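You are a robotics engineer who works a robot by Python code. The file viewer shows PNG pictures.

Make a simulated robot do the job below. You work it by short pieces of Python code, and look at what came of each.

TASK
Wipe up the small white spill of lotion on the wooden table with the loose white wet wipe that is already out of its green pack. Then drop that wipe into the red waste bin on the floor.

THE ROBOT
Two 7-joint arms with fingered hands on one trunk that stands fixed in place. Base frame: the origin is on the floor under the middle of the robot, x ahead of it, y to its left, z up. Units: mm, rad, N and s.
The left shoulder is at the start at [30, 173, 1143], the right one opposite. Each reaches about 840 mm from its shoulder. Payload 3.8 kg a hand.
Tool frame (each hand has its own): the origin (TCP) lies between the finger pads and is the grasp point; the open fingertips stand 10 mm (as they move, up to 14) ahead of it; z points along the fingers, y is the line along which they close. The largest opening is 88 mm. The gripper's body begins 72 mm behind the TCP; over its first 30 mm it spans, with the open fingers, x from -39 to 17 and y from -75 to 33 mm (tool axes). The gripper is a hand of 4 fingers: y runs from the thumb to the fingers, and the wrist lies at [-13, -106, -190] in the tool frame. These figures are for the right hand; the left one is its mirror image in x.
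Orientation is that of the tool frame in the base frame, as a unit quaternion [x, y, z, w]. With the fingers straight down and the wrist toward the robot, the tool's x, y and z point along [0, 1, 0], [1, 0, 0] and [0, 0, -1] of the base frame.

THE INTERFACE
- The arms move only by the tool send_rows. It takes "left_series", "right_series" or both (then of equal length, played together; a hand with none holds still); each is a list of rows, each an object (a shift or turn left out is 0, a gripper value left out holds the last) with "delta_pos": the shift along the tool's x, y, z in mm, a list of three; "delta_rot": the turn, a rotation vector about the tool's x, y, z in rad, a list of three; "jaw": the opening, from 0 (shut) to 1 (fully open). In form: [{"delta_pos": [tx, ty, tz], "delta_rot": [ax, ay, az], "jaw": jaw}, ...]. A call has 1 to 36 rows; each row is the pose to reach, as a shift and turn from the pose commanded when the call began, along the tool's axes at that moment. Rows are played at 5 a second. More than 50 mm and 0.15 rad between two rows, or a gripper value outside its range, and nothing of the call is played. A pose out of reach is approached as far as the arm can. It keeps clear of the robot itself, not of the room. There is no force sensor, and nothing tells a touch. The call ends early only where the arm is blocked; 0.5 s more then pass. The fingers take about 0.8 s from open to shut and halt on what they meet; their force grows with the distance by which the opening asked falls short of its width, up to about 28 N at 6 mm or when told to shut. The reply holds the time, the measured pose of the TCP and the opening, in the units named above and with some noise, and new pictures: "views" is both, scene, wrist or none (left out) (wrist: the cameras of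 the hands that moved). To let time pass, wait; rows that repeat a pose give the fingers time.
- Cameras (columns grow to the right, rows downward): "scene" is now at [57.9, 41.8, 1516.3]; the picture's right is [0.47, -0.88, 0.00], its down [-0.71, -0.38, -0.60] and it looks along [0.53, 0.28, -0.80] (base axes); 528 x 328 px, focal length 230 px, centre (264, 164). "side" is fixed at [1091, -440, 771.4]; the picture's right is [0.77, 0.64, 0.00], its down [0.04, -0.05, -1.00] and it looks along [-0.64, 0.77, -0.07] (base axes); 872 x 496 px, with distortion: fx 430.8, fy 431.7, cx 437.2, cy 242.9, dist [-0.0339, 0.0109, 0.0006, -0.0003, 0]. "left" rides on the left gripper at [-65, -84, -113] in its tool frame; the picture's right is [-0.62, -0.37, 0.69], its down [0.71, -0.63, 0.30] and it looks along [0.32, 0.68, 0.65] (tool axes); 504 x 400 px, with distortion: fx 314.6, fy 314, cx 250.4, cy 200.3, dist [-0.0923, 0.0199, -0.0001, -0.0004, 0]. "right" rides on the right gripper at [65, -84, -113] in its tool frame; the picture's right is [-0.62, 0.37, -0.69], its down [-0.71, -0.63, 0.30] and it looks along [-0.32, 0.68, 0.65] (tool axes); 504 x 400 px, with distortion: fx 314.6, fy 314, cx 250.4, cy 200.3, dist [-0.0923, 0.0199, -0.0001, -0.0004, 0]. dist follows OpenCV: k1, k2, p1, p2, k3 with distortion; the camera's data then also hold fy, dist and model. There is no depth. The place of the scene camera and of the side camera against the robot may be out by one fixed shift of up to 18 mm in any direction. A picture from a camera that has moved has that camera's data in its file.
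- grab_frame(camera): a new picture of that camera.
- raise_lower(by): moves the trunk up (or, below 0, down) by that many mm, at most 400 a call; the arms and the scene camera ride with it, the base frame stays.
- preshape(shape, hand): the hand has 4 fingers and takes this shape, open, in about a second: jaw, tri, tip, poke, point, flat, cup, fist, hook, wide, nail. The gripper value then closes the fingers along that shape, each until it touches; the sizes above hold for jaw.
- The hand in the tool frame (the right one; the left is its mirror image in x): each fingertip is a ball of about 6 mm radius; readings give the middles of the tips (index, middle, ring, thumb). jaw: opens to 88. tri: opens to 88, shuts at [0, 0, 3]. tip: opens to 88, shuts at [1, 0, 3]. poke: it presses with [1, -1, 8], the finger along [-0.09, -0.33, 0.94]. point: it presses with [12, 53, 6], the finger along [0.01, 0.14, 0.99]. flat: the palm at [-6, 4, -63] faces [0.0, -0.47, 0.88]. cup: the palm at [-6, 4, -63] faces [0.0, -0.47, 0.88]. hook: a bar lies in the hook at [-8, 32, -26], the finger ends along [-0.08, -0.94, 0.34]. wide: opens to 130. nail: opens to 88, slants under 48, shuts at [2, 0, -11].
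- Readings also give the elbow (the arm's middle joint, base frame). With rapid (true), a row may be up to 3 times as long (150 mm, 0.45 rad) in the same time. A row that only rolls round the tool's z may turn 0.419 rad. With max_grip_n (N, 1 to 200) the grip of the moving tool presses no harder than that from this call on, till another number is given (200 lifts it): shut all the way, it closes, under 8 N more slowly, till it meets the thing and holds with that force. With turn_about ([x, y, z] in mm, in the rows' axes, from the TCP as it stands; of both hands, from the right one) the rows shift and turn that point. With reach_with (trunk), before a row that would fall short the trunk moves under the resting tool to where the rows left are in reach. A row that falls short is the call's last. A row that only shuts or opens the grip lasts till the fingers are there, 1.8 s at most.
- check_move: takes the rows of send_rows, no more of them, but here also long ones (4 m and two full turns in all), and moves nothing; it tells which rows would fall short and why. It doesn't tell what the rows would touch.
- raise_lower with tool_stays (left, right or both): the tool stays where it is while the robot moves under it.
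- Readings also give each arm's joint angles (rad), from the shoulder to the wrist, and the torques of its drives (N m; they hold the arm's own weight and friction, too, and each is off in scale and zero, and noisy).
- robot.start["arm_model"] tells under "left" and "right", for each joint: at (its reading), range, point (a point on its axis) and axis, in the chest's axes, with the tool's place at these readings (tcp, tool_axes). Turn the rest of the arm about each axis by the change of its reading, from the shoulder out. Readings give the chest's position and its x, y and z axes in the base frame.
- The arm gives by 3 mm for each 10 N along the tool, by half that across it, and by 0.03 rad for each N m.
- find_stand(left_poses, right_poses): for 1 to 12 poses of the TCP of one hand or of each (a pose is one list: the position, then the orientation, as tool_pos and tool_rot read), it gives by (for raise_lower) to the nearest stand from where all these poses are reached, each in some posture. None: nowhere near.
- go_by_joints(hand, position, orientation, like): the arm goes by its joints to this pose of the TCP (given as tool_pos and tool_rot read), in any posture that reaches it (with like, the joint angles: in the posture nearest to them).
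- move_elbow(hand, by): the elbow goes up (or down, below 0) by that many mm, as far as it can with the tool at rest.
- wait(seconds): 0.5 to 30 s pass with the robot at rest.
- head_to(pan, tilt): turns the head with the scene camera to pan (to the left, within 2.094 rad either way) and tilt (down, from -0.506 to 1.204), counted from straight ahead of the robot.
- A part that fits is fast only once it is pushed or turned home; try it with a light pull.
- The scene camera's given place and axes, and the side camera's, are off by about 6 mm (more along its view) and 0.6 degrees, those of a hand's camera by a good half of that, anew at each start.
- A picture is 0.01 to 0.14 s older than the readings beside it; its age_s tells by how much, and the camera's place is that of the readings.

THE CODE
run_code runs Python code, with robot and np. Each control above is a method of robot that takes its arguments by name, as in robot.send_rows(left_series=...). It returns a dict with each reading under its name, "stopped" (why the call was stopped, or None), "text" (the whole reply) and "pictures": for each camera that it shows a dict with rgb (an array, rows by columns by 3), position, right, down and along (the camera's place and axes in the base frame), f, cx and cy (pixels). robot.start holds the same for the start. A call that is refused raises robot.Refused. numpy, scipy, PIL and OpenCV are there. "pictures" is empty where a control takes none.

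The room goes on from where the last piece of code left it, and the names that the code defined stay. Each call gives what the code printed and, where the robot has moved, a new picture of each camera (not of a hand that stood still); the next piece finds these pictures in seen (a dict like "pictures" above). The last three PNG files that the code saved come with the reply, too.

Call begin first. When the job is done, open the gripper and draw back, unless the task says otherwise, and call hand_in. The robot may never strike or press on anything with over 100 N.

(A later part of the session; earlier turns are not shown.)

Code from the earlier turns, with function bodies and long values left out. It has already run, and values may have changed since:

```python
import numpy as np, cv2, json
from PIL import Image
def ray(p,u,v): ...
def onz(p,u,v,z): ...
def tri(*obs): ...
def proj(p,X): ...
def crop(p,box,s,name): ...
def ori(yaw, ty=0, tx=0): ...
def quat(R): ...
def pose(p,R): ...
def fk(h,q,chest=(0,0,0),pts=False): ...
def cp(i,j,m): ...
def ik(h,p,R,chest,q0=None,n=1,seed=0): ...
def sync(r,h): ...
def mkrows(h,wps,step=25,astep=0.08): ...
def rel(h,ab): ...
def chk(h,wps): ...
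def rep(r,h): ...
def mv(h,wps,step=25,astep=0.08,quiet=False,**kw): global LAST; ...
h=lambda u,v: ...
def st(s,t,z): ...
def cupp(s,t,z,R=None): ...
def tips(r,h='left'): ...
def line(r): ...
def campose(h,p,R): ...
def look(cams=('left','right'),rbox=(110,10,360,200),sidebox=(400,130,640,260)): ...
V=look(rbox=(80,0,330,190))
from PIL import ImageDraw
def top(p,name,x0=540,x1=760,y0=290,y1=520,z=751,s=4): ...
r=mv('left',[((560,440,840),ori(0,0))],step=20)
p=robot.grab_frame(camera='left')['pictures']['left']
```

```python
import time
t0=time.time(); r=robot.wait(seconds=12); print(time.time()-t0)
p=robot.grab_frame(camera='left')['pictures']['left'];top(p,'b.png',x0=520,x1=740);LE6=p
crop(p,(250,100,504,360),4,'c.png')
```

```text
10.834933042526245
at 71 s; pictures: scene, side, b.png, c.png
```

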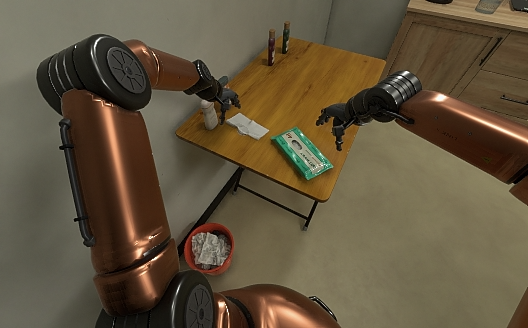

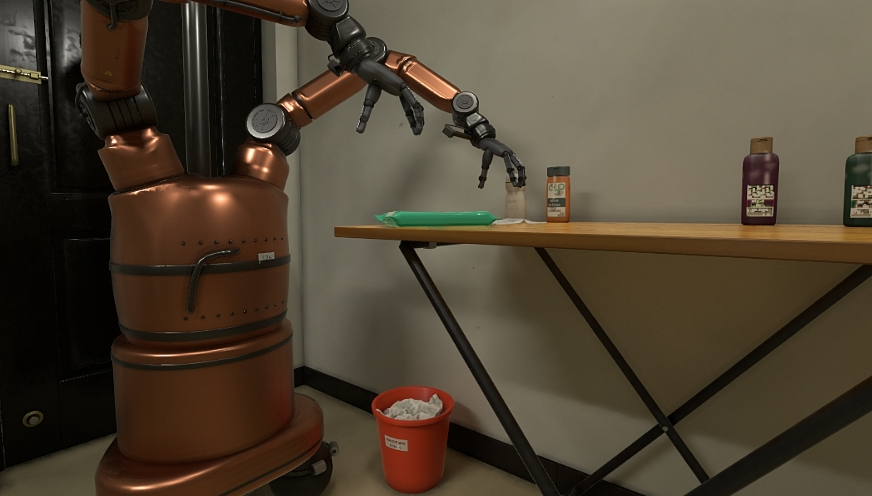

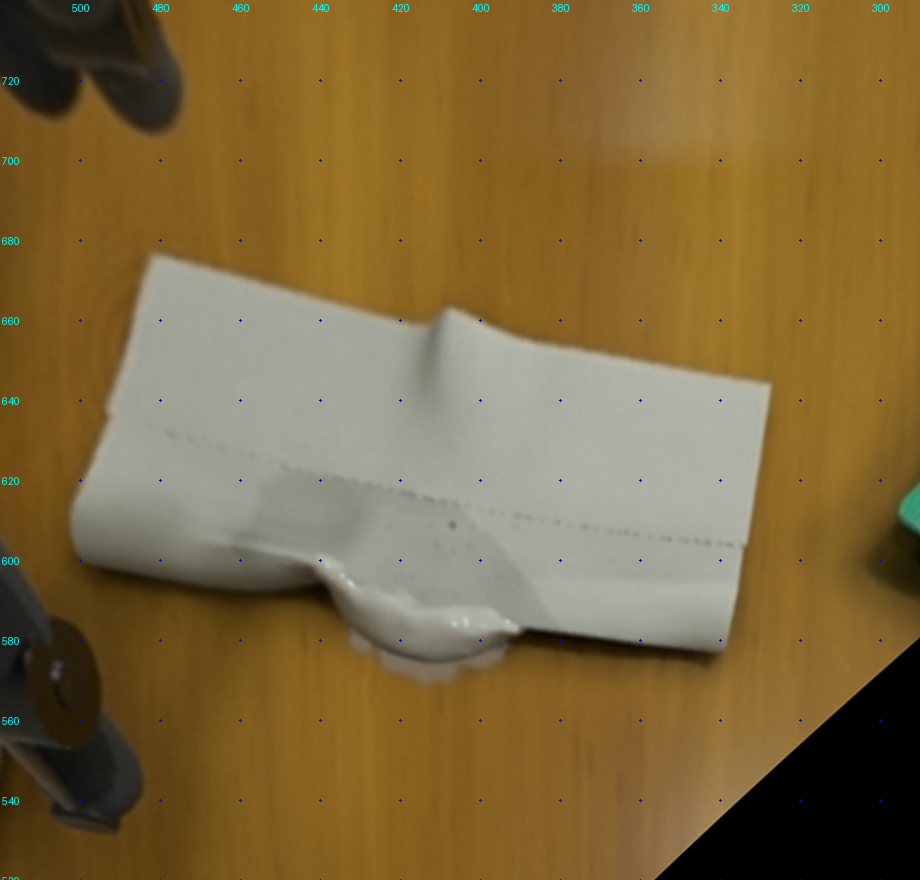

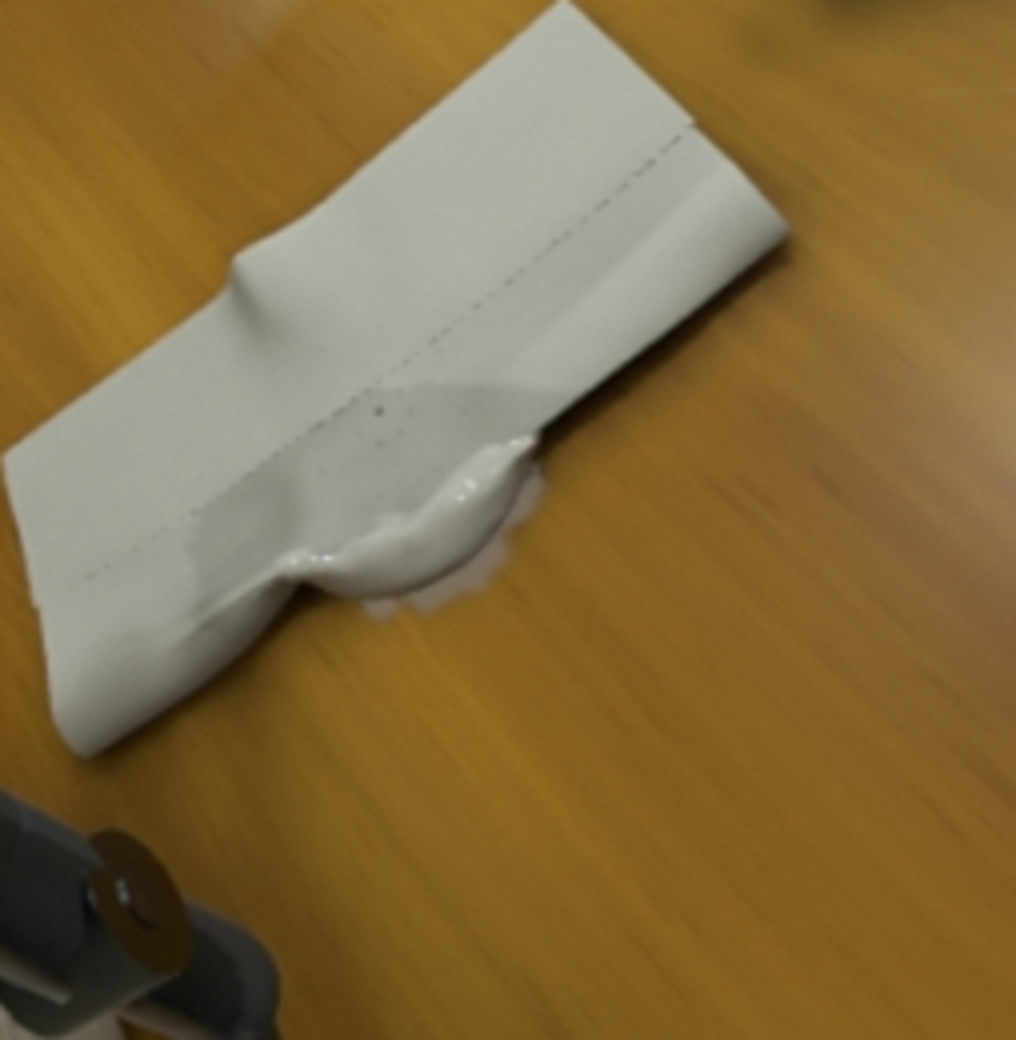

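```python
r=mv('left',[((610,372,830),ori(-5,0))],step=20)
for j in (1,.8,.6,.5,.4,.3,.2,.1,0,.55):
    r=mv('left',[(None,None,j)],quiet=True);print(j,r['left_width'],r['left_fingertips'])
```

```text
left pos [610.6 369.9 830.3] err [ 0.6 -2.1  0.3] rot err [0.002 0.004 0.001] w 82.3 stopped None
   q [0.396, 0.719, 0.012, 1.381, 0.019, 0.349, -0.606] tau [-4.5, -14.12, 2.53, -5.8, 0.05, -0.28, 0.13] elbow [251.2, 335.3, 1165.5] chest [0.2, 0.9, 993.1]
1 82.3 [[-5.0, 47.2, 3.1], [9.0, 50.3, 2.8], [23.5, 50.6, 0.7], [0.1, -49.5, 0.4]]
0.8 73.9 [[-5.3, 41.4, 5.4], [9.0, 41.7, 3.9], [23.4, 43.4, 0.7], [0.2, -41.1, 3.0]]
0.6 52.3 [[-4.6, 31.9, 3.2], [9.2, 31.7, 3.0], [23.0, 33.4, 0.0], [-0.1, -32.9, 2.6]]
0.5 43.5 [[-5.1, 27.8, 3.1], [8.7, 28.1, 2.3], [23.6, 28.4, 0.0], [-0.5, -28.0, 2.1]]
0.4 32.7 [[-5.1, 22.8, 3.8], [9.2, 24.3, 4.3], [23.5, 24.1, -0.3], [-0.1, -22.0, 3.2]]
0.3 26.2 [[-4.3, 17.4, 3.0], [9.3, 20.0, 3.3], [23.4, 18.4, -0.1], [0.0, -18.1, 2.0]]
0.2 16.8 [[-5.0, 14.3, 3.1], [9.2, 14.7, 2.9], [23.4, 15.7, -0.6], [0.0, -13.7, 2.3]]
0.1 10.7 [[-4.0, 7.9, 1.3], [9.2, 8.5, 2.2], [23.7, 11.3, -0.6], [-0.2, -0.2, -0.8]]
0 0.0 [[-6.3, 4.3, 3.2], [10.4, 1.8, 2.1], [22.7, 3.5, -0.3], [1.1, 1.6, 0.4]]
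0.55 47.5 [[-5.2, 30.4, 4.1], [9.1, 30.5, 3.1], [22.6, 30.4, 0.6], [0.1, -31.0, 3.4]]
at 84 s; pictures: scene, left, side
```

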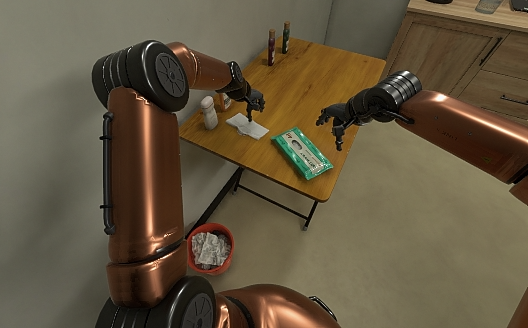

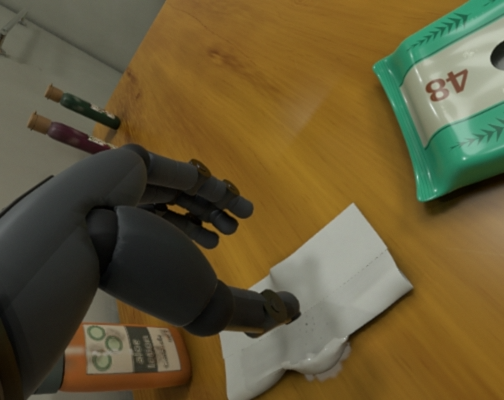

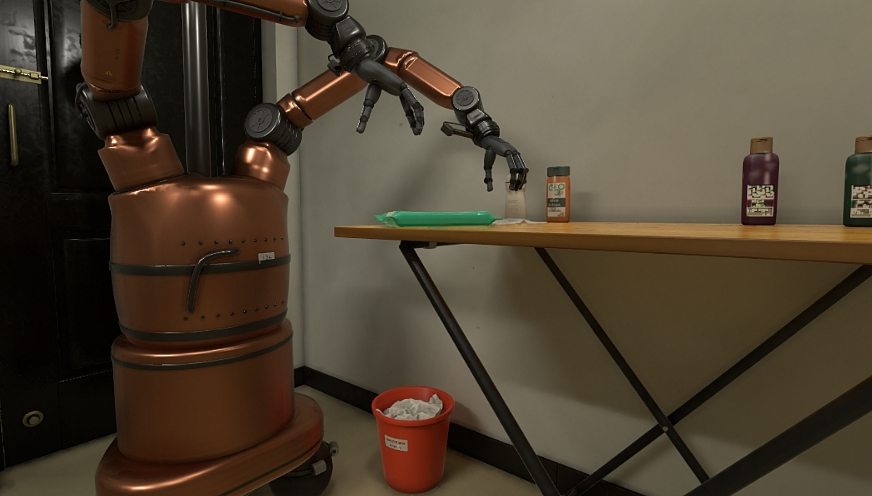

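```python
Rp=ori(-10,-1,0)
r=mv('left',[((621,383,790),Rp,0.45),((621,383,768),Rp)],step=10)
for z in (763,761,759,757.5):
    r=mv('left',[((621,383,z),Rp)],step=5,quiet=True);print(z,end=' ');line(r)
print(tips(r))
V=look(rbox=(80,0,330,190))
```

```text
left pos [621.  381.6 769. ] err [ 0.  -1.4  1. ] rot err [ 0.002 -0.003 -0.002] w 40.0 stopped None
   q [0.546, 0.897, 0.162, 1.227, 0.023, 0.375, -0.791] tau [-3.95, -16.01, 3.47, -4.95, 0.12, -0.34, 0.04] elbow [266.6, 362.9, 1110.1] chest [0.3, 0.9, 993.1]
763 err [ 1.2 -1.9  0.5] tipz [761.  759.8 762.2 761.6] loc [2.6, 3.6, 1.0, 1.9] tau [-4.49, -15.84, 3.25, -5.36, 0.12, -0.29, 0.08] None
761 err [-1.1 -1.2 -0.3] tipz [758.2 757.  759.4 758.8] loc [2.6, 3.6, 1.0, 1.9] tau [-4.18, -15.28, 3.62, -5.5, 0.11, -0.2, 0.04] None
759 err [-0.5 -1.8  1.7] tipz [758.2 757.  759.4 758.7] loc [2.6, 3.6, 1.0, 1.9] tau [-4.39, -13.83, 2.44, -4.68, -0.02, -0.02, 0.11] None
757.5 err [ 0.  -1.9  3.2] tipz [758.2 757.  759.4 757.5] loc [2.6, 3.6, 1.0, 3.1] tau [-3.97, -13.08, 1.88, -3.91, -0.09, 0.08, 0.07] None
[[645.8 371.6 758.2]
 [648.3 385.3 757. ]
 [650.7 399.1 759.4]
 [594.  385.6 757.5]]
at 89 s; pictures: scene, left, side, v_left.png, v_right.png
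```

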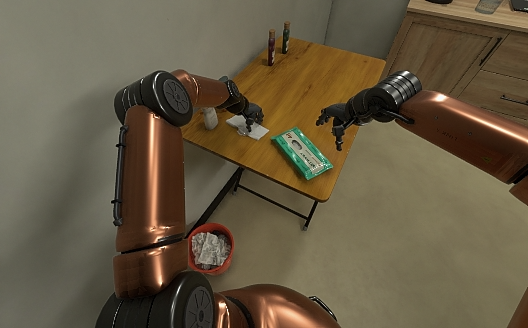

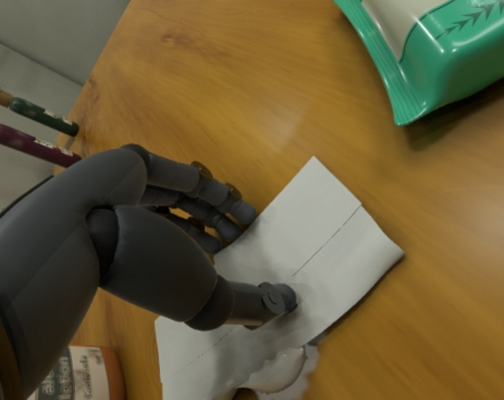

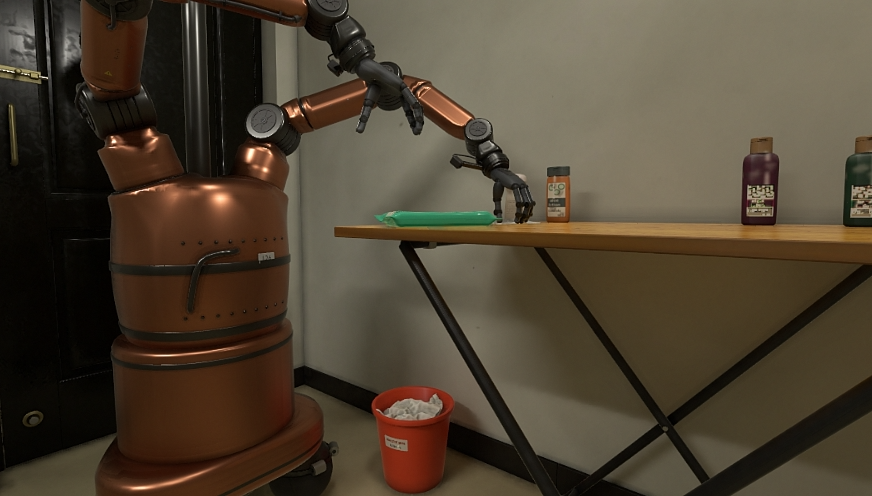

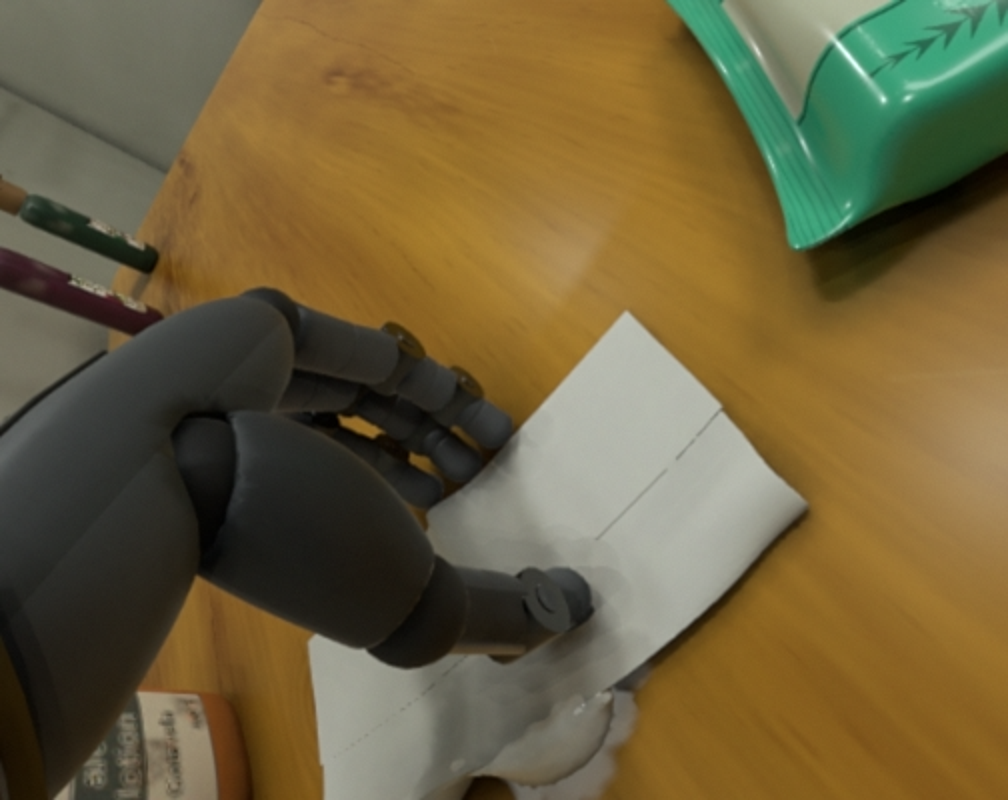

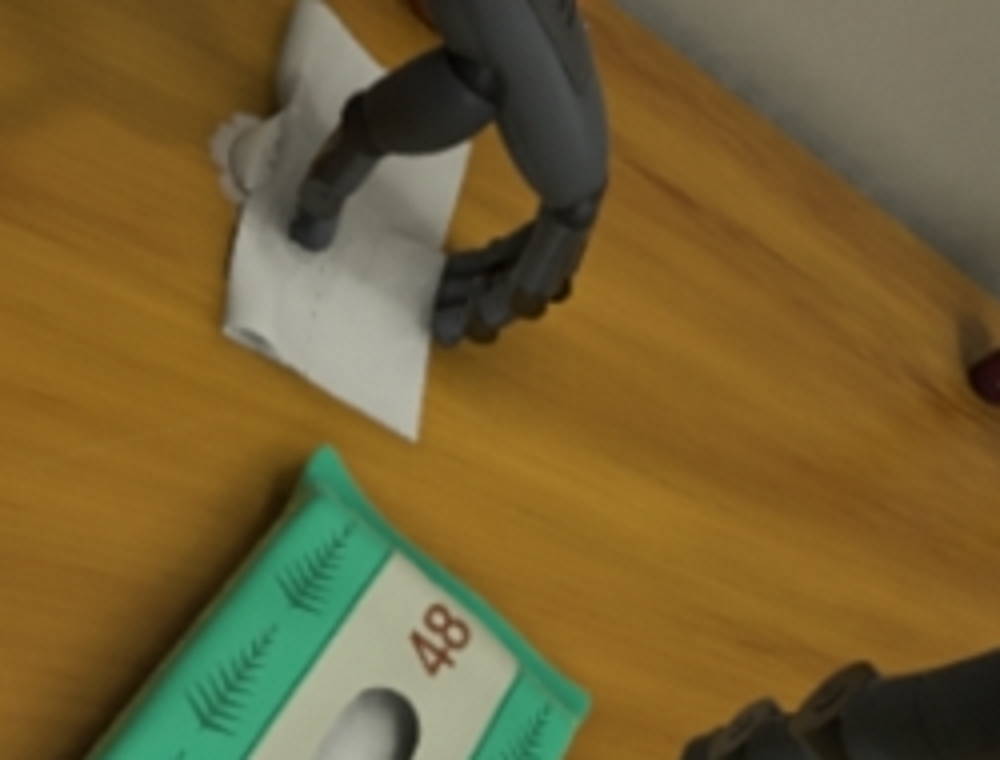

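```python
print(proj(V['left'],tips(r))*2)
r=mv('left',[((621,383,768),Rp),((614,381,768),Rp,0.41)],step=5,quiet=True)
r=mv('left',[((614,381,761),Rp),((614,381,758),Rp)],step=3,quiet=True);line(r);print(tips(r))
V=look(rbox=(80,0,330,190))
```

```text
[[511.61606812 431.42955529]
 [482.50931566 467.34661503]
 [445.79560209 498.82579737]
 [593.64654531 610.426693  ]]
err [ 0.4 -1.8  2.3] tipz [757.5 757.2 760.1 757.9] loc [3.0, 3.1, 0.0, 2.3] tau [-4.43, -13.82, 2.59, -4.64, -0.03, -0.06, 0.09] None
[[636.4 370.6 757.5]
 [639.3 383.9 757.2]
 [641.7 397.4 760.1]
 [589.5 383.9 757.9]]
at 94 s; pictures: scene, left, side, v_left.png, v_right.png
```

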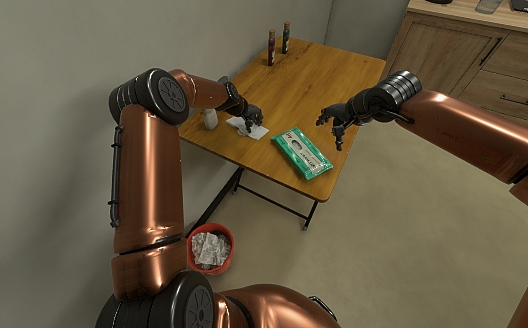

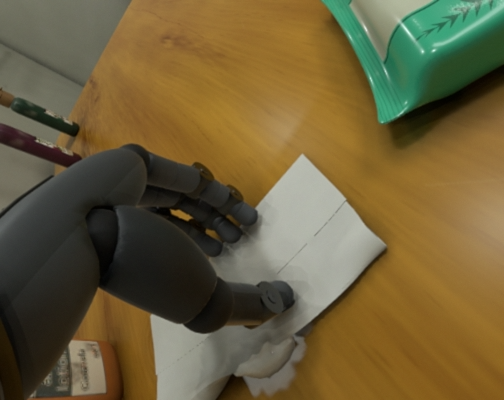

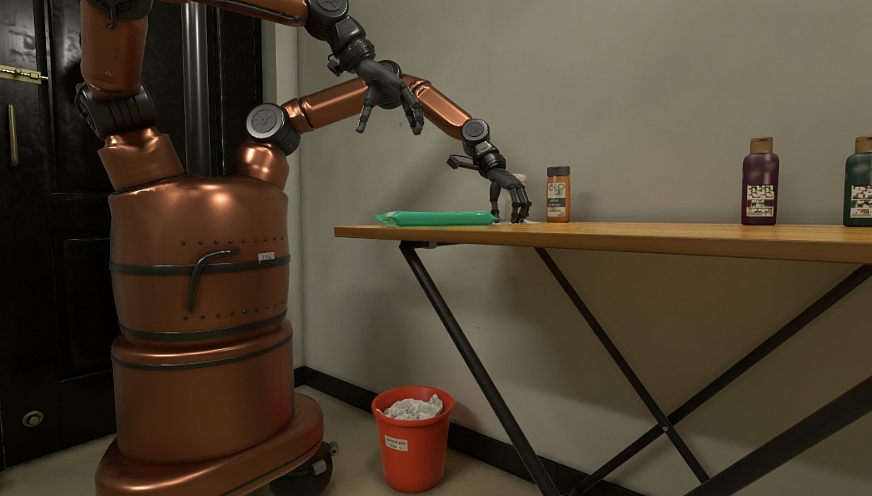

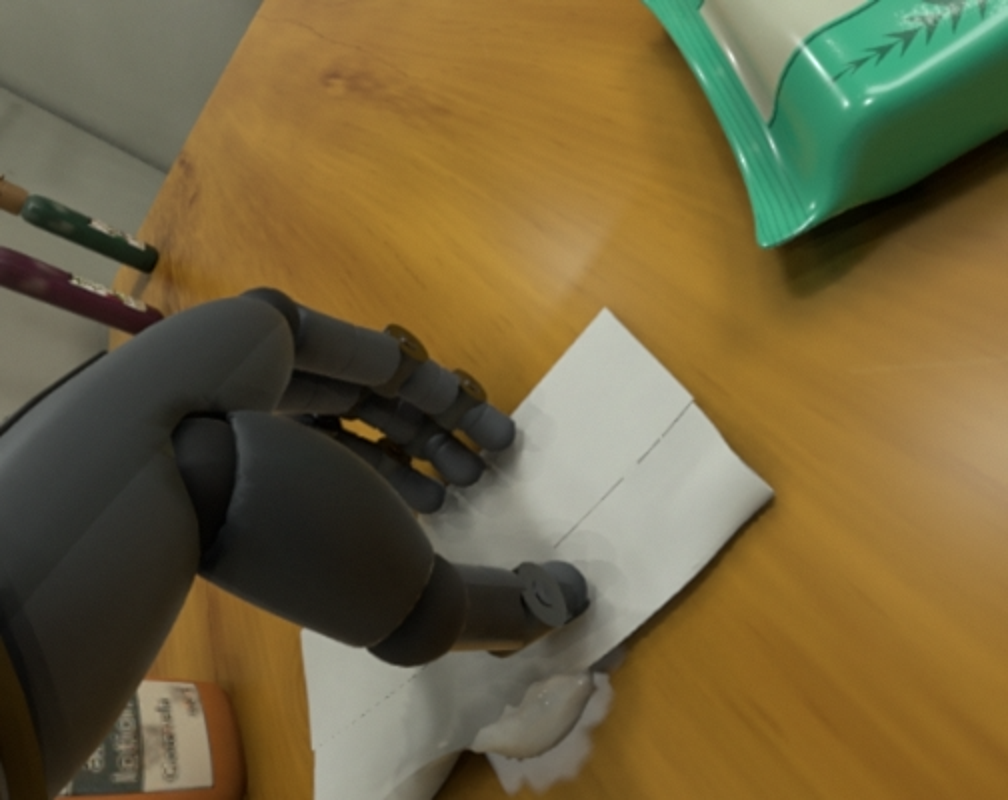

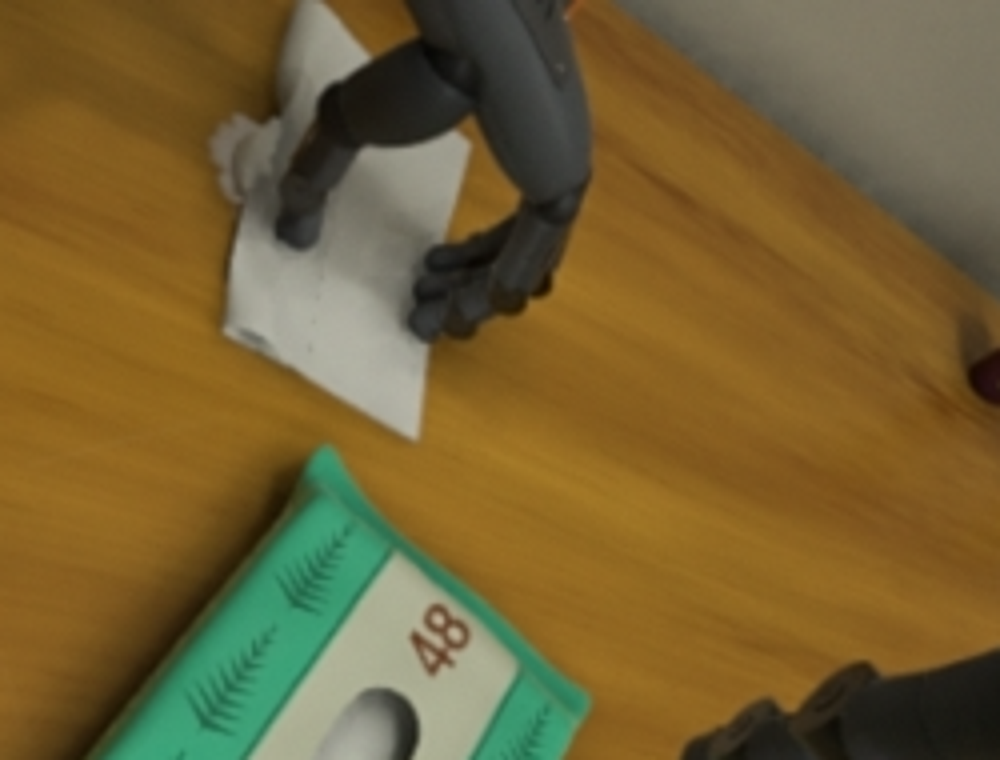

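```python
r=mv('left',[(None,None,0.3),(None,None,0.2)],quiet=True);line(r);print(r['left_width'])
p=robot.grab_frame(camera='left')['pictures']['left'];crop(p,(0,0,504,400),2,'a.png')
r=mv('left',[(None,None,0.1),(None,None,0.0),(None,None,0.0)],quiet=True);line(r);print(r['left_width'],r['left_fingertips'])
V=look(rbox=(80,0,330,190))
```

```text
err [ 0.  -2.1  2.4] tipz [757.9 757.7 760.4 758.2] loc [2.6, 2.6, -0.3, 2.1] tau [-4.23, -13.59, 2.31, -4.12, -0.03, -0.07, 0.1] None
23.3
err [ 0.3 -0.6  0.2] tipz [757.8 758.4 756.3 761.1] loc [0.5, -0.3, 1.5, -2.9] tau [-4.23, -14.97, 2.88, -4.77, 0.03, -0.13, 0.09] None
2.4 [[-5.2, 0.1, 0.5], [9.3, 2.6, -0.3], [22.7, 0.9, 1.5], [1.4, 3.9, -2.9]]
at 98 s; pictures: scene, left, side, a.png, v_left.png, v_right.png
```

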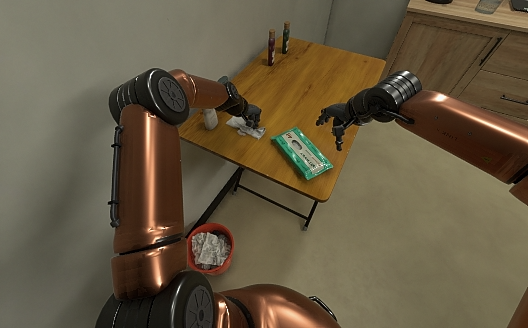

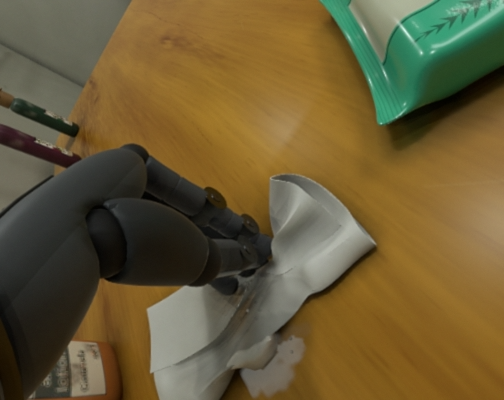

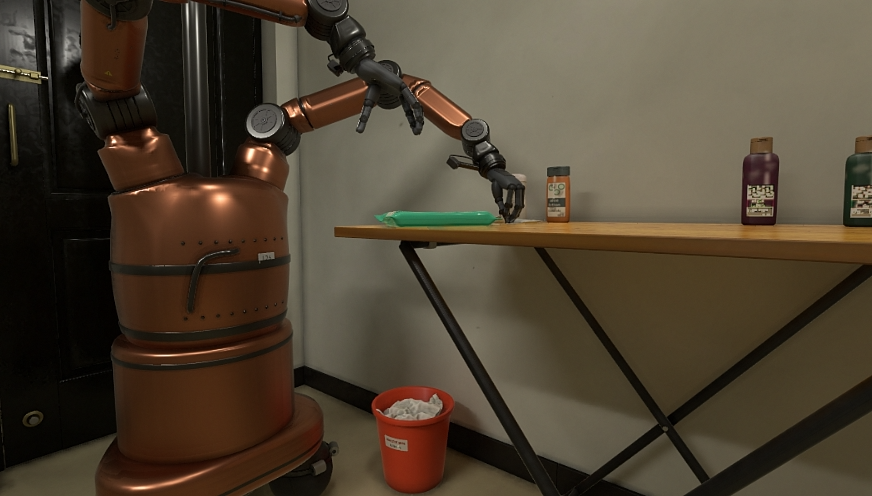

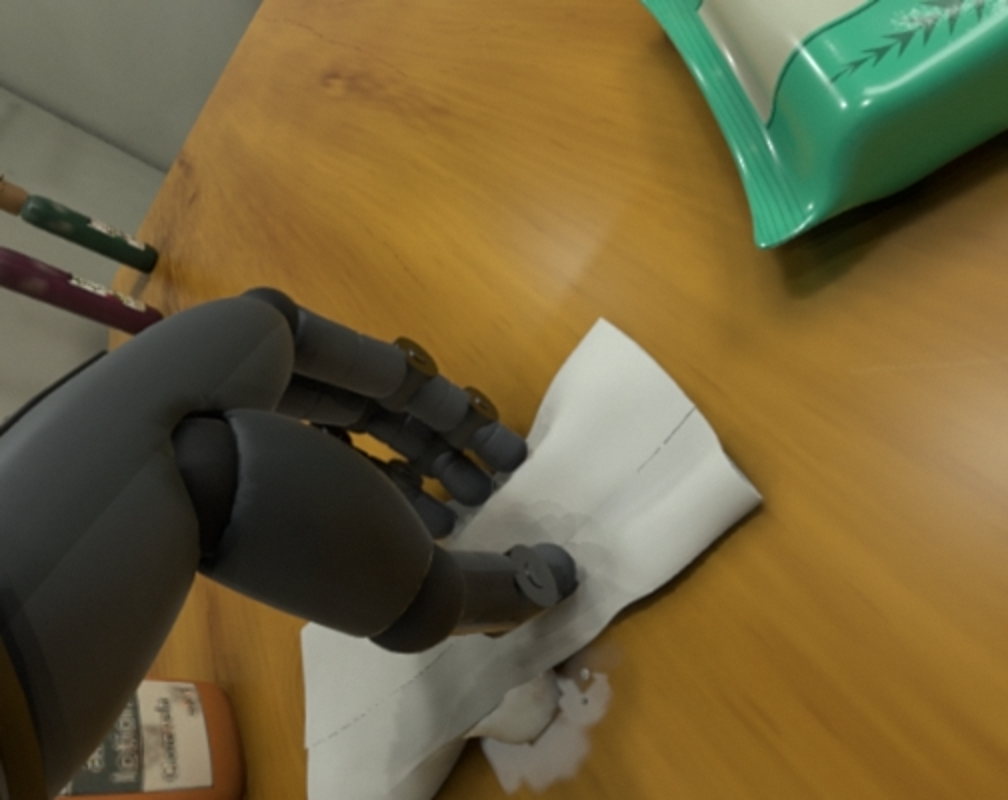

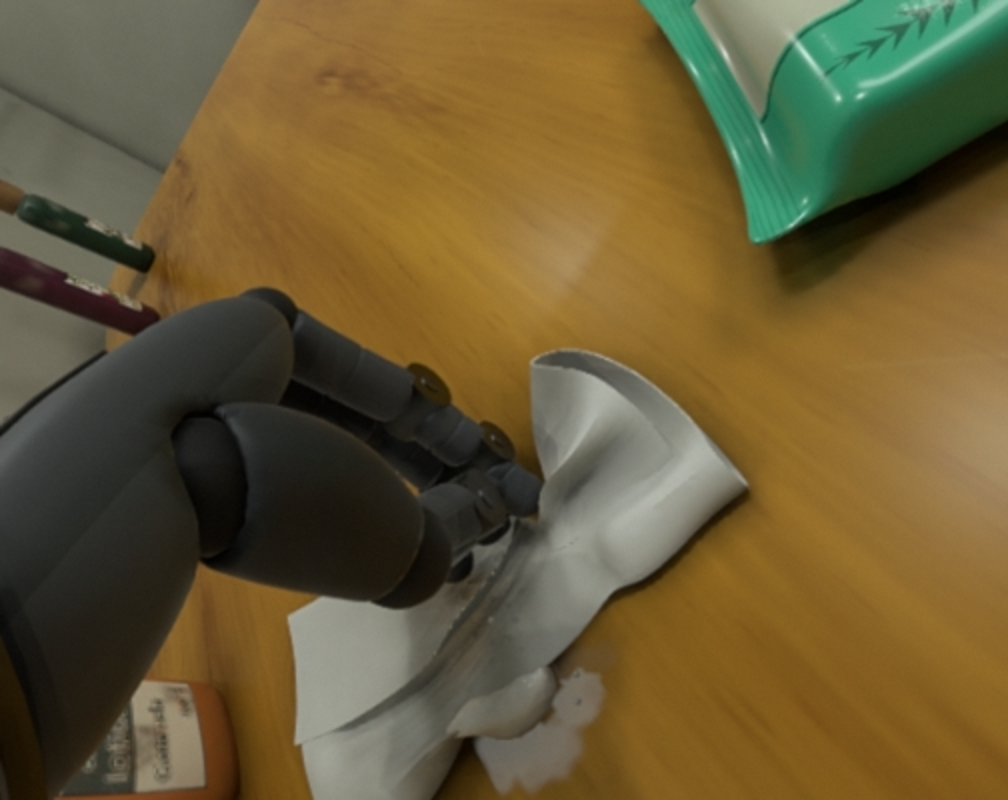

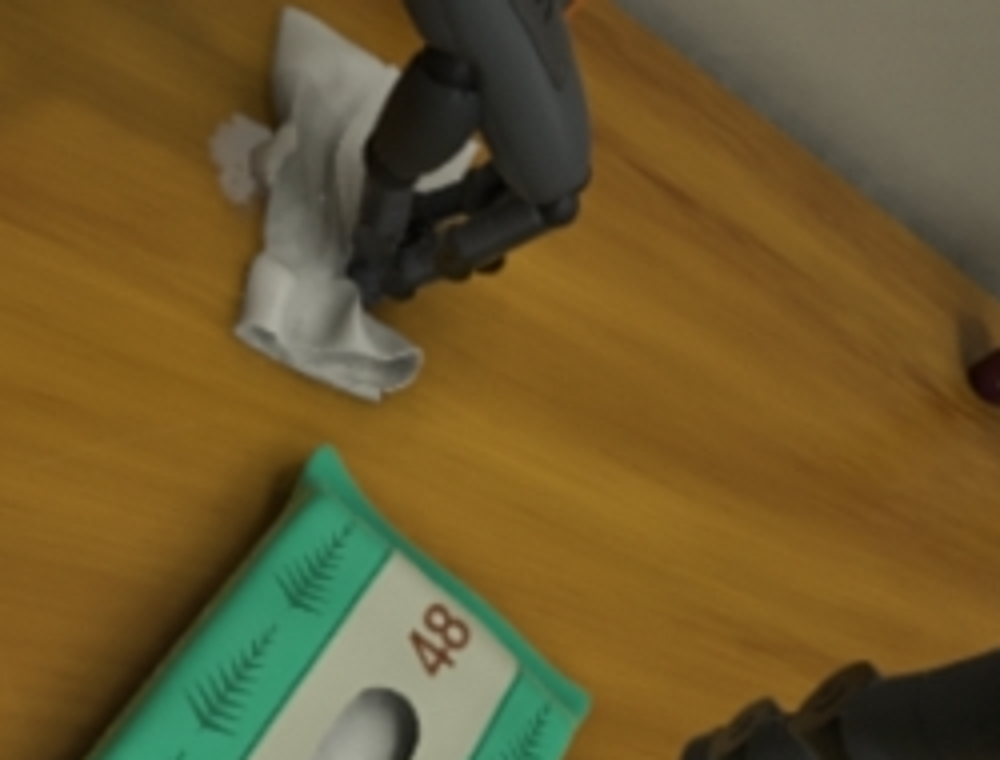

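```python
r=mv('left',[((614,381,780),Rp)],step=4,quiet=True);line(r);print(r['left_width'],r['left_fingertips'])
V=look(('left','right','side'),rbox=(80,0,330,190),sidebox=(440,160,580,250))
```

```text
err [ 0.6 -2.4 -0.1] tipz [776.9 780.7 778.4 782.4] loc [3.1, -1.0, 1.1, -2.5] tau [-4.45, -15.59, 3.25, -5.12, 0.12, -0.28, 0.07] None
0.3 [[-5.2, -1.1, 3.1], [8.8, -6.2, -1.0], [22.4, 1.8, 1.1], [1.0, 11.0, -2.5]]
at 103 s; pictures: scene, left, side, v_left.png, v_right.png, v_side.png
```

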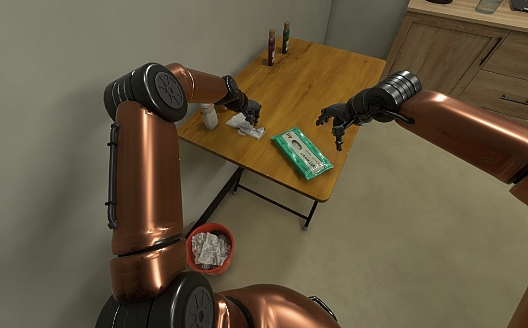

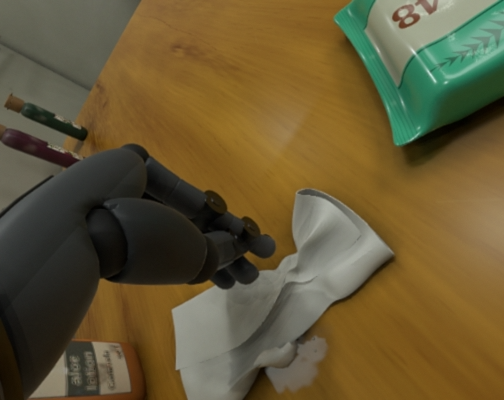

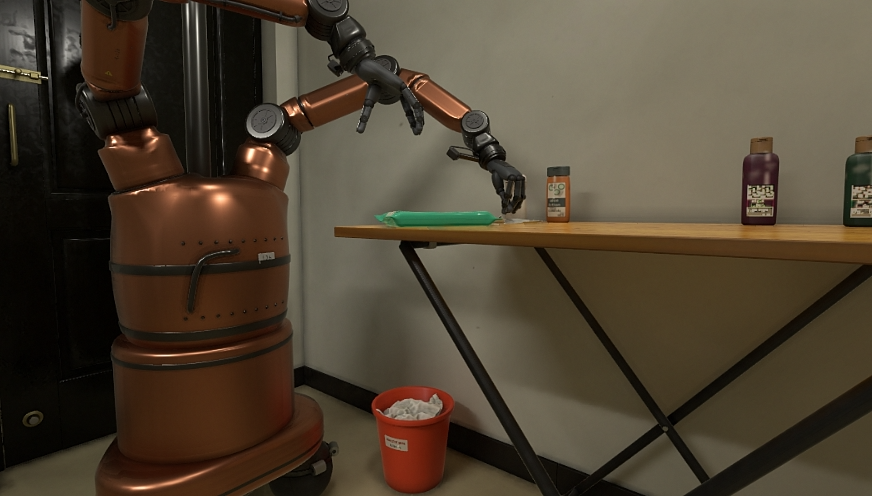

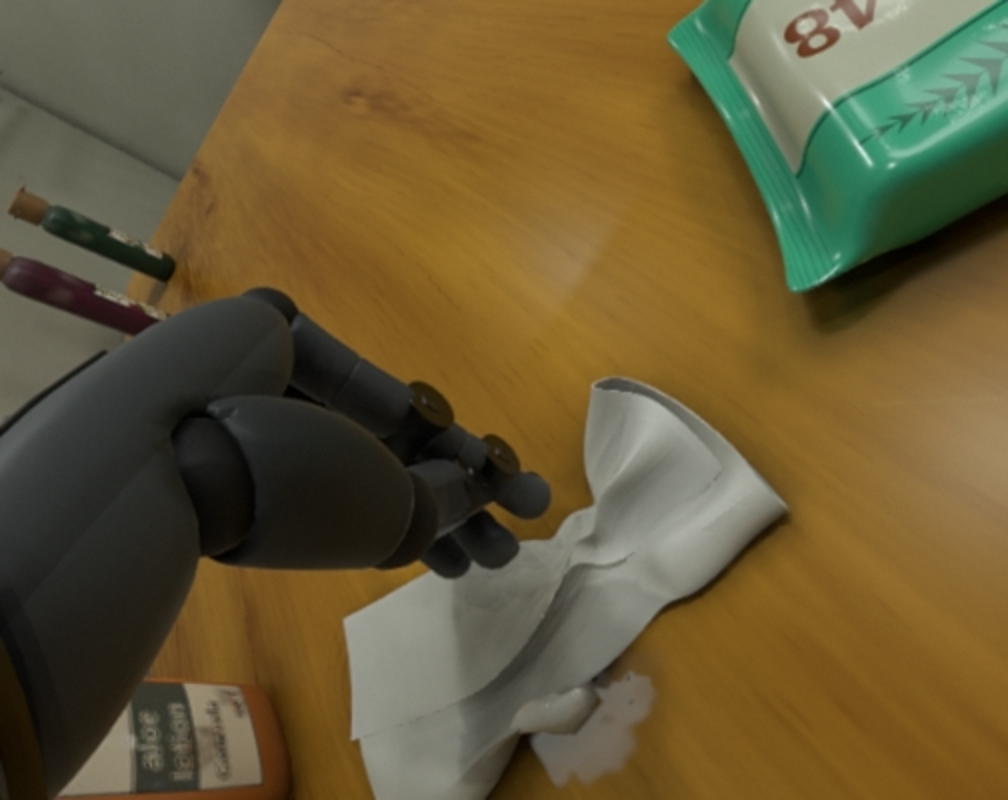

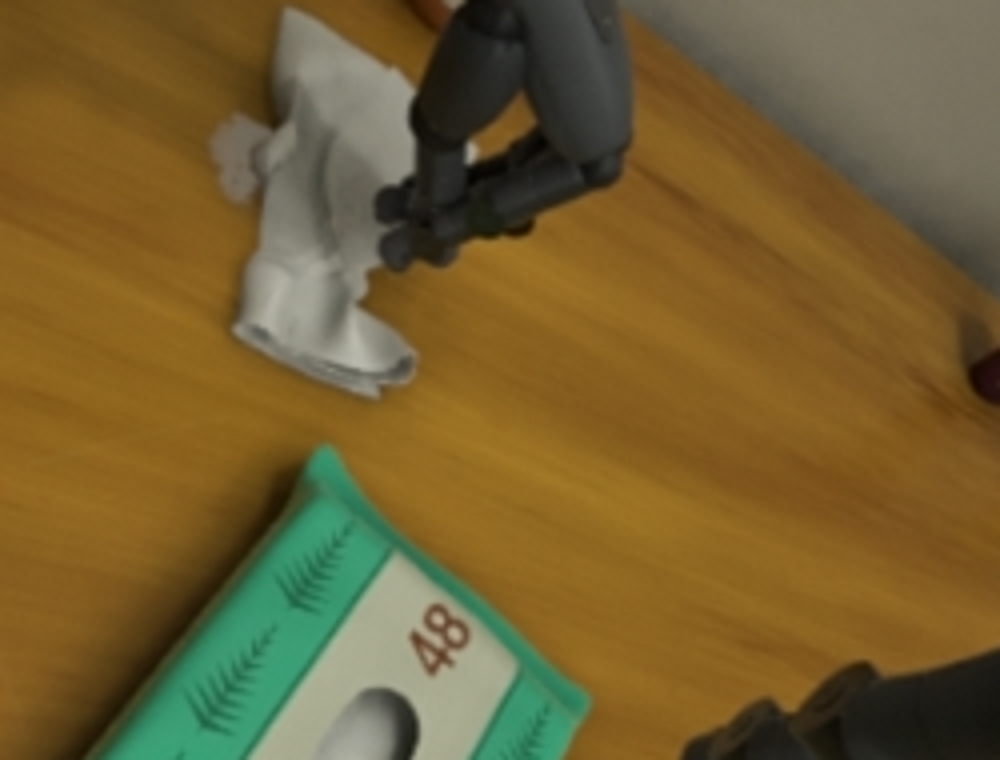

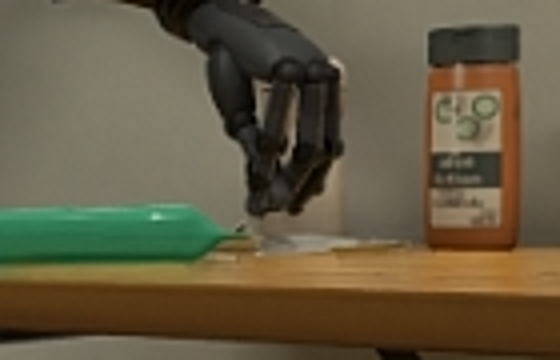

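```python
r=mv('left',[((600,400,830),ori(-5,0),0.4)],step=15,quiet=True)
for s in ('tip','tri','jaw'):
    r=robot.preshape(shape=s,hand='left');print(s,r['left_width'],r['left_fingertips'])
    for j in (0.4,0.15,0.08,0.03,0):
        r=mv('left',[(None,None,j)],quiet=True,max_grip_n=6);print('  ',j,r['left_width'],r['left_fingertips'])
    r=robot.wait(seconds=1);print('   w',r['left_width'],r['left_fingertips'])
    p=robot.grab_frame(camera='left')['pictures']['left'];crop(p,(100,130,400,370),3,s+'.png')
```

```text
tip 75.6 [[-1.3, 48.2, 1.6], [6.9, -4.1, -36.2], [21.0, -5.7, -43.1], [-0.1, -48.1, 0.7]]
   0.4 34.5 [[0.4, 23.0, 2.6], [6.4, -2.8, -39.2], [21.1, -5.8, -46.1], [-0.5, -25.0, 3.2]]
   0.15 15.3 [[0.1, 11.9, 2.6], [6.4, -2.8, -39.2], [20.8, -5.0, -46.3], [0.0, -12.8, 2.6]]
   0.08 8.9 [[-1.2, 7.9, 2.6], [6.9, -2.5, -40.4], [20.8, -5.0, -46.3], [-0.2, -6.9, 1.6]]
   0.03 6.1 [[-1.5, 6.4, 1.1], [6.9, -2.5, -40.4], [20.8, -5.0, -46.3], [-0.9, -5.3, 1.0]]
   0 0.1 [[-2.2, 4.6, 2.9], [6.7, -2.7, -40.3], [20.9, -5.8, -47.1], [-0.2, -4.8, 3.6]]
   w 0.1 [[-2.2, 4.6, 2.9], [6.9, -1.9, -49.2], [20.9, -5.1, -54.5], [0.7, -3.9, 1.3]]
tri 79.6 [[-7.0, 48.2, 3.0], [7.2, 43.6, 4.5], [21.5, -5.0, -47.0], [-0.9, -46.7, 1.7]]
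   0.4 35.1 [[-6.9, 23.7, 3.4], [6.1, 22.5, 2.8], [21.0, -6.0, -47.2], [-0.7, -23.8, 2.3]]
   0.15 14.8 [[-7.2, 12.6, 3.1], [6.8, 13.0, 3.5], [21.0, -6.0, -47.2], [-0.1, -12.6, 2.0]]
   0.08 6.9 [[-7.2, 10.2, 3.5], [7.5, 10.3, 3.9], [21.0, -6.0, -47.2], [0.2, -10.1, 3.1]]
   0.03 3.4 [[-7.3, 6.2, 2.5], [6.7, 6.4, 3.8], [21.0, -6.0, -47.2], [-0.1, -7.7, 1.7]]
   0 0.0 [[-7.1, 3.2, 2.4], [6.8, 2.7, 3.0], [21.0, -6.0, -47.2], [0.4, -5.1, 1.7]]
   w 0.0 [[-7.1, 3.2, 2.4], [8.8, 1.3, 2.4], [21.2, -5.3, -53.4], [0.1, -3.5, 1.8]]
jaw 80.6 [[-5.9, 47.7, 3.2], [9.7, 47.2, 3.9], [23.3, 42.8, 2.1], [-0.4, -48.4, 1.8]]
   0.4 35.1 [[-5.3, 22.9, 3.4], [9.6, 23.4, 3.1], [22.7, 25.3, 0.9], [-0.3, -22.9, 2.3]]
   0.15 14.3 [[-5.2, 8.7, 1.3], [9.0, 12.7, 3.2], [22.8, 13.6, -0.3], [-0.6, -8.1, 0.6]]
   0.08 7.1 [[-5.3, 9.4, 2.8], [9.4, 11.4, 2.8], [23.6, 9.0, 0.5], [0.2, -8.2, 1.9]]
   0.03 2.8 [[-4.5, 6.7, 3.5], [8.9, 6.4, 2.7], [22.9, 8.2, 0.0], [0.8, -6.6, 2.1]]
   0 0.0 [[-4.9, 4.1, 4.5], [8.9, 2.5, 3.3], [23.4, 2.6, 0.4], [0.3, -3.0, 2.9]]
   w 0.0 [[-5.0, 2.6, 4.0], [10.5, 3.7, 2.4], [23.1, 1.7, -0.5], [0.5, -3.9, 3.5]]
at 130 s; pictures: scene, left, side, tip.png, tri.png, jaw.png
```

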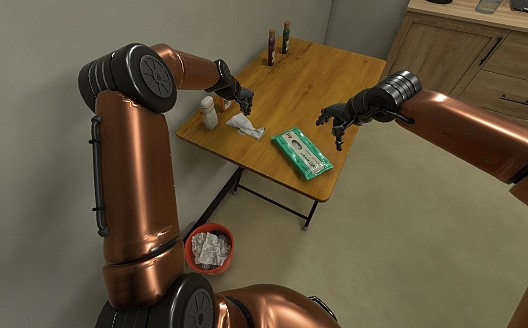

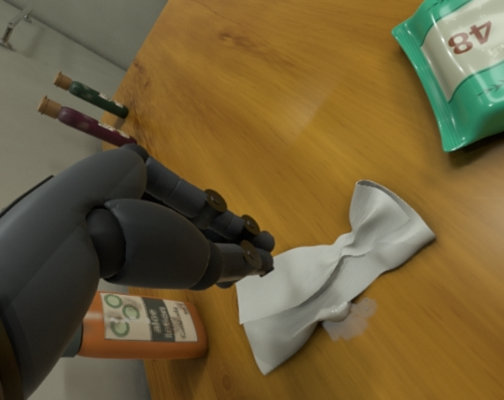

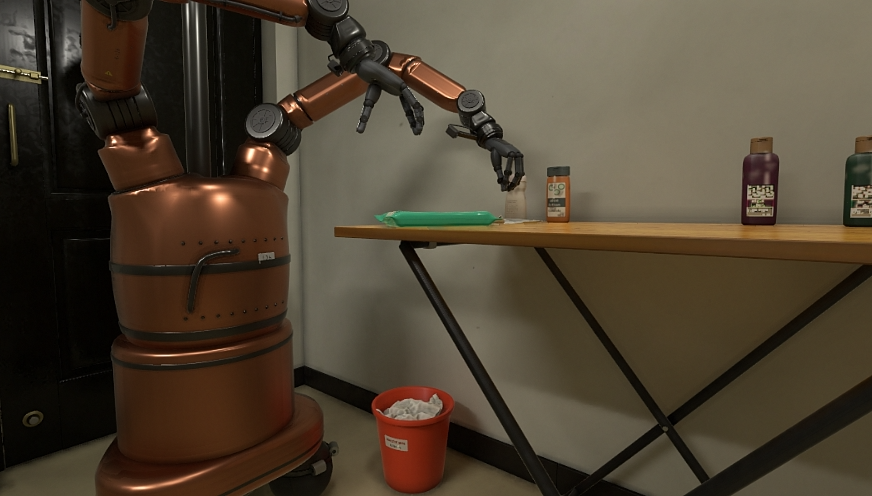

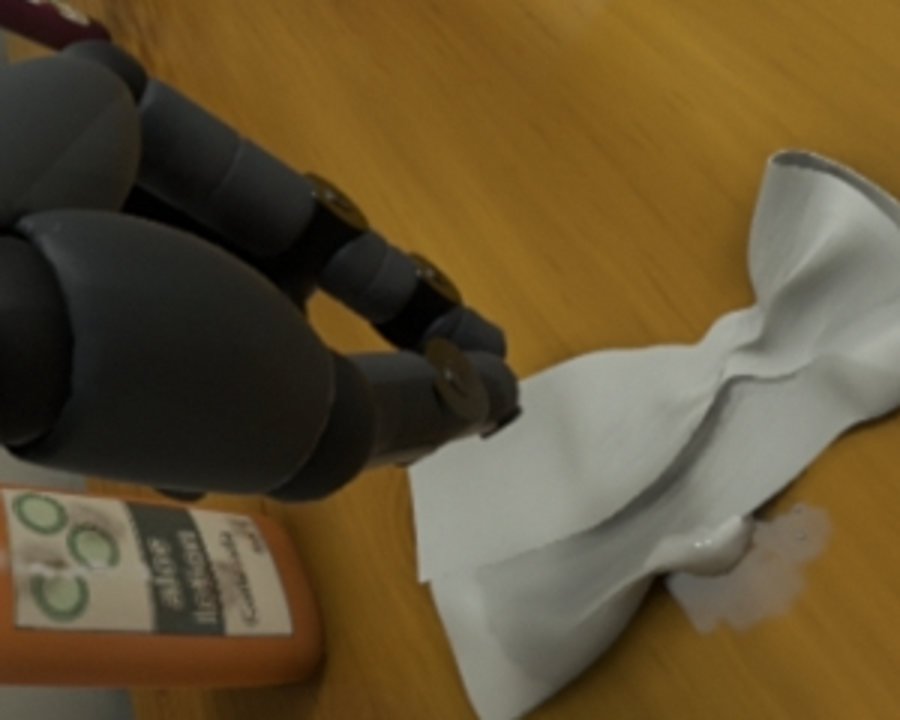

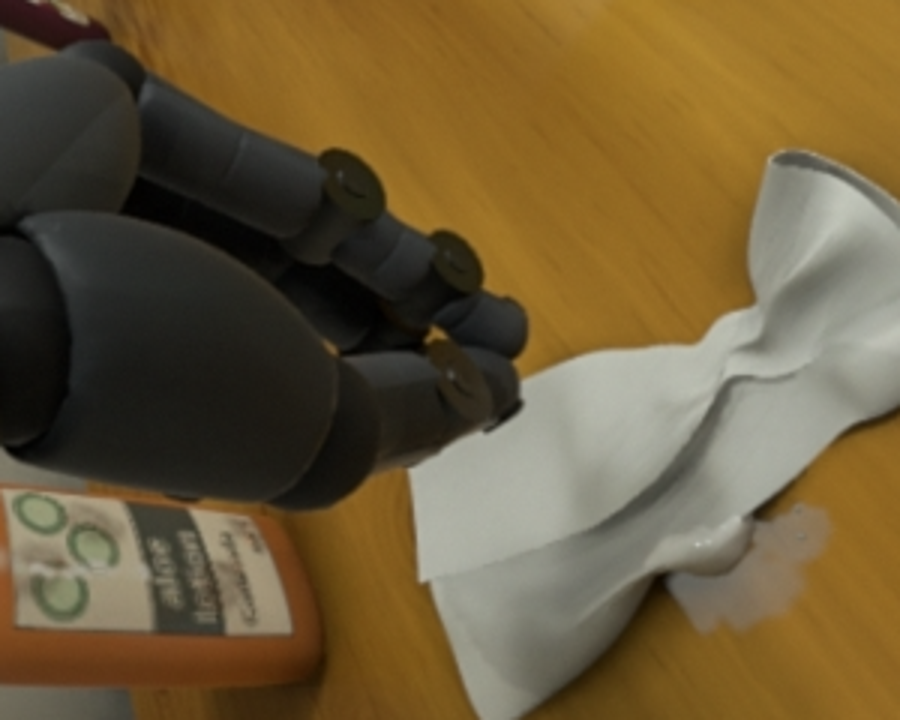

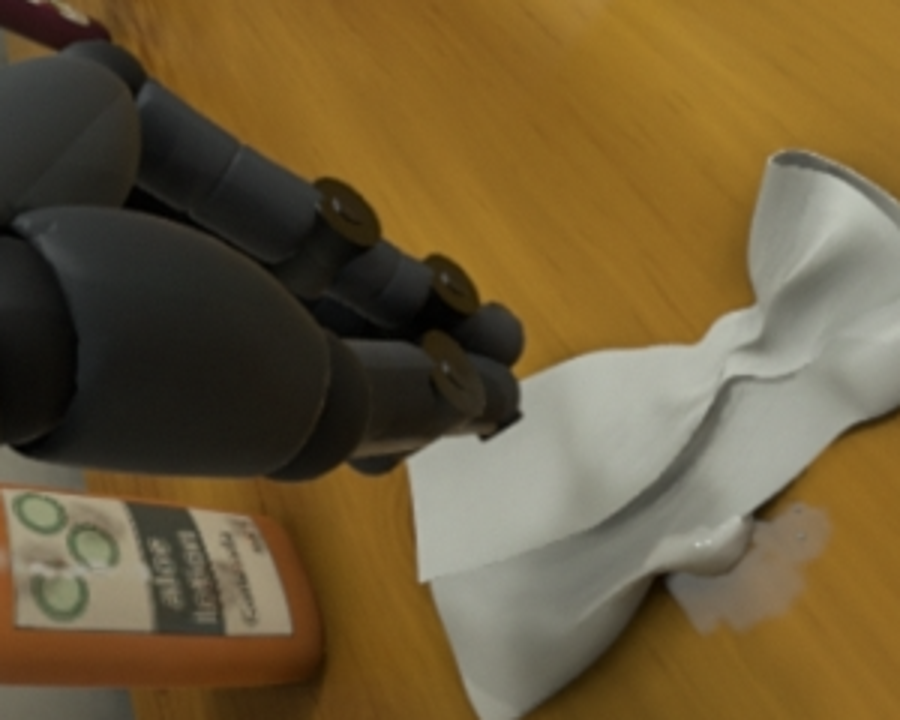

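```python
r=mv('left',[((595,410,835),ori(-5,0),1.0)],step=15,quiet=True)
r=mv('left',[(None,None,1.0)],quiet=True)
V=look(rbox=(80,0,330,190));top(V['left'],'a.png',x0=520,x1=740)
```

```text
at 133 s; pictures: scene, left, side, v_left.png, v_right.png, a.png
```

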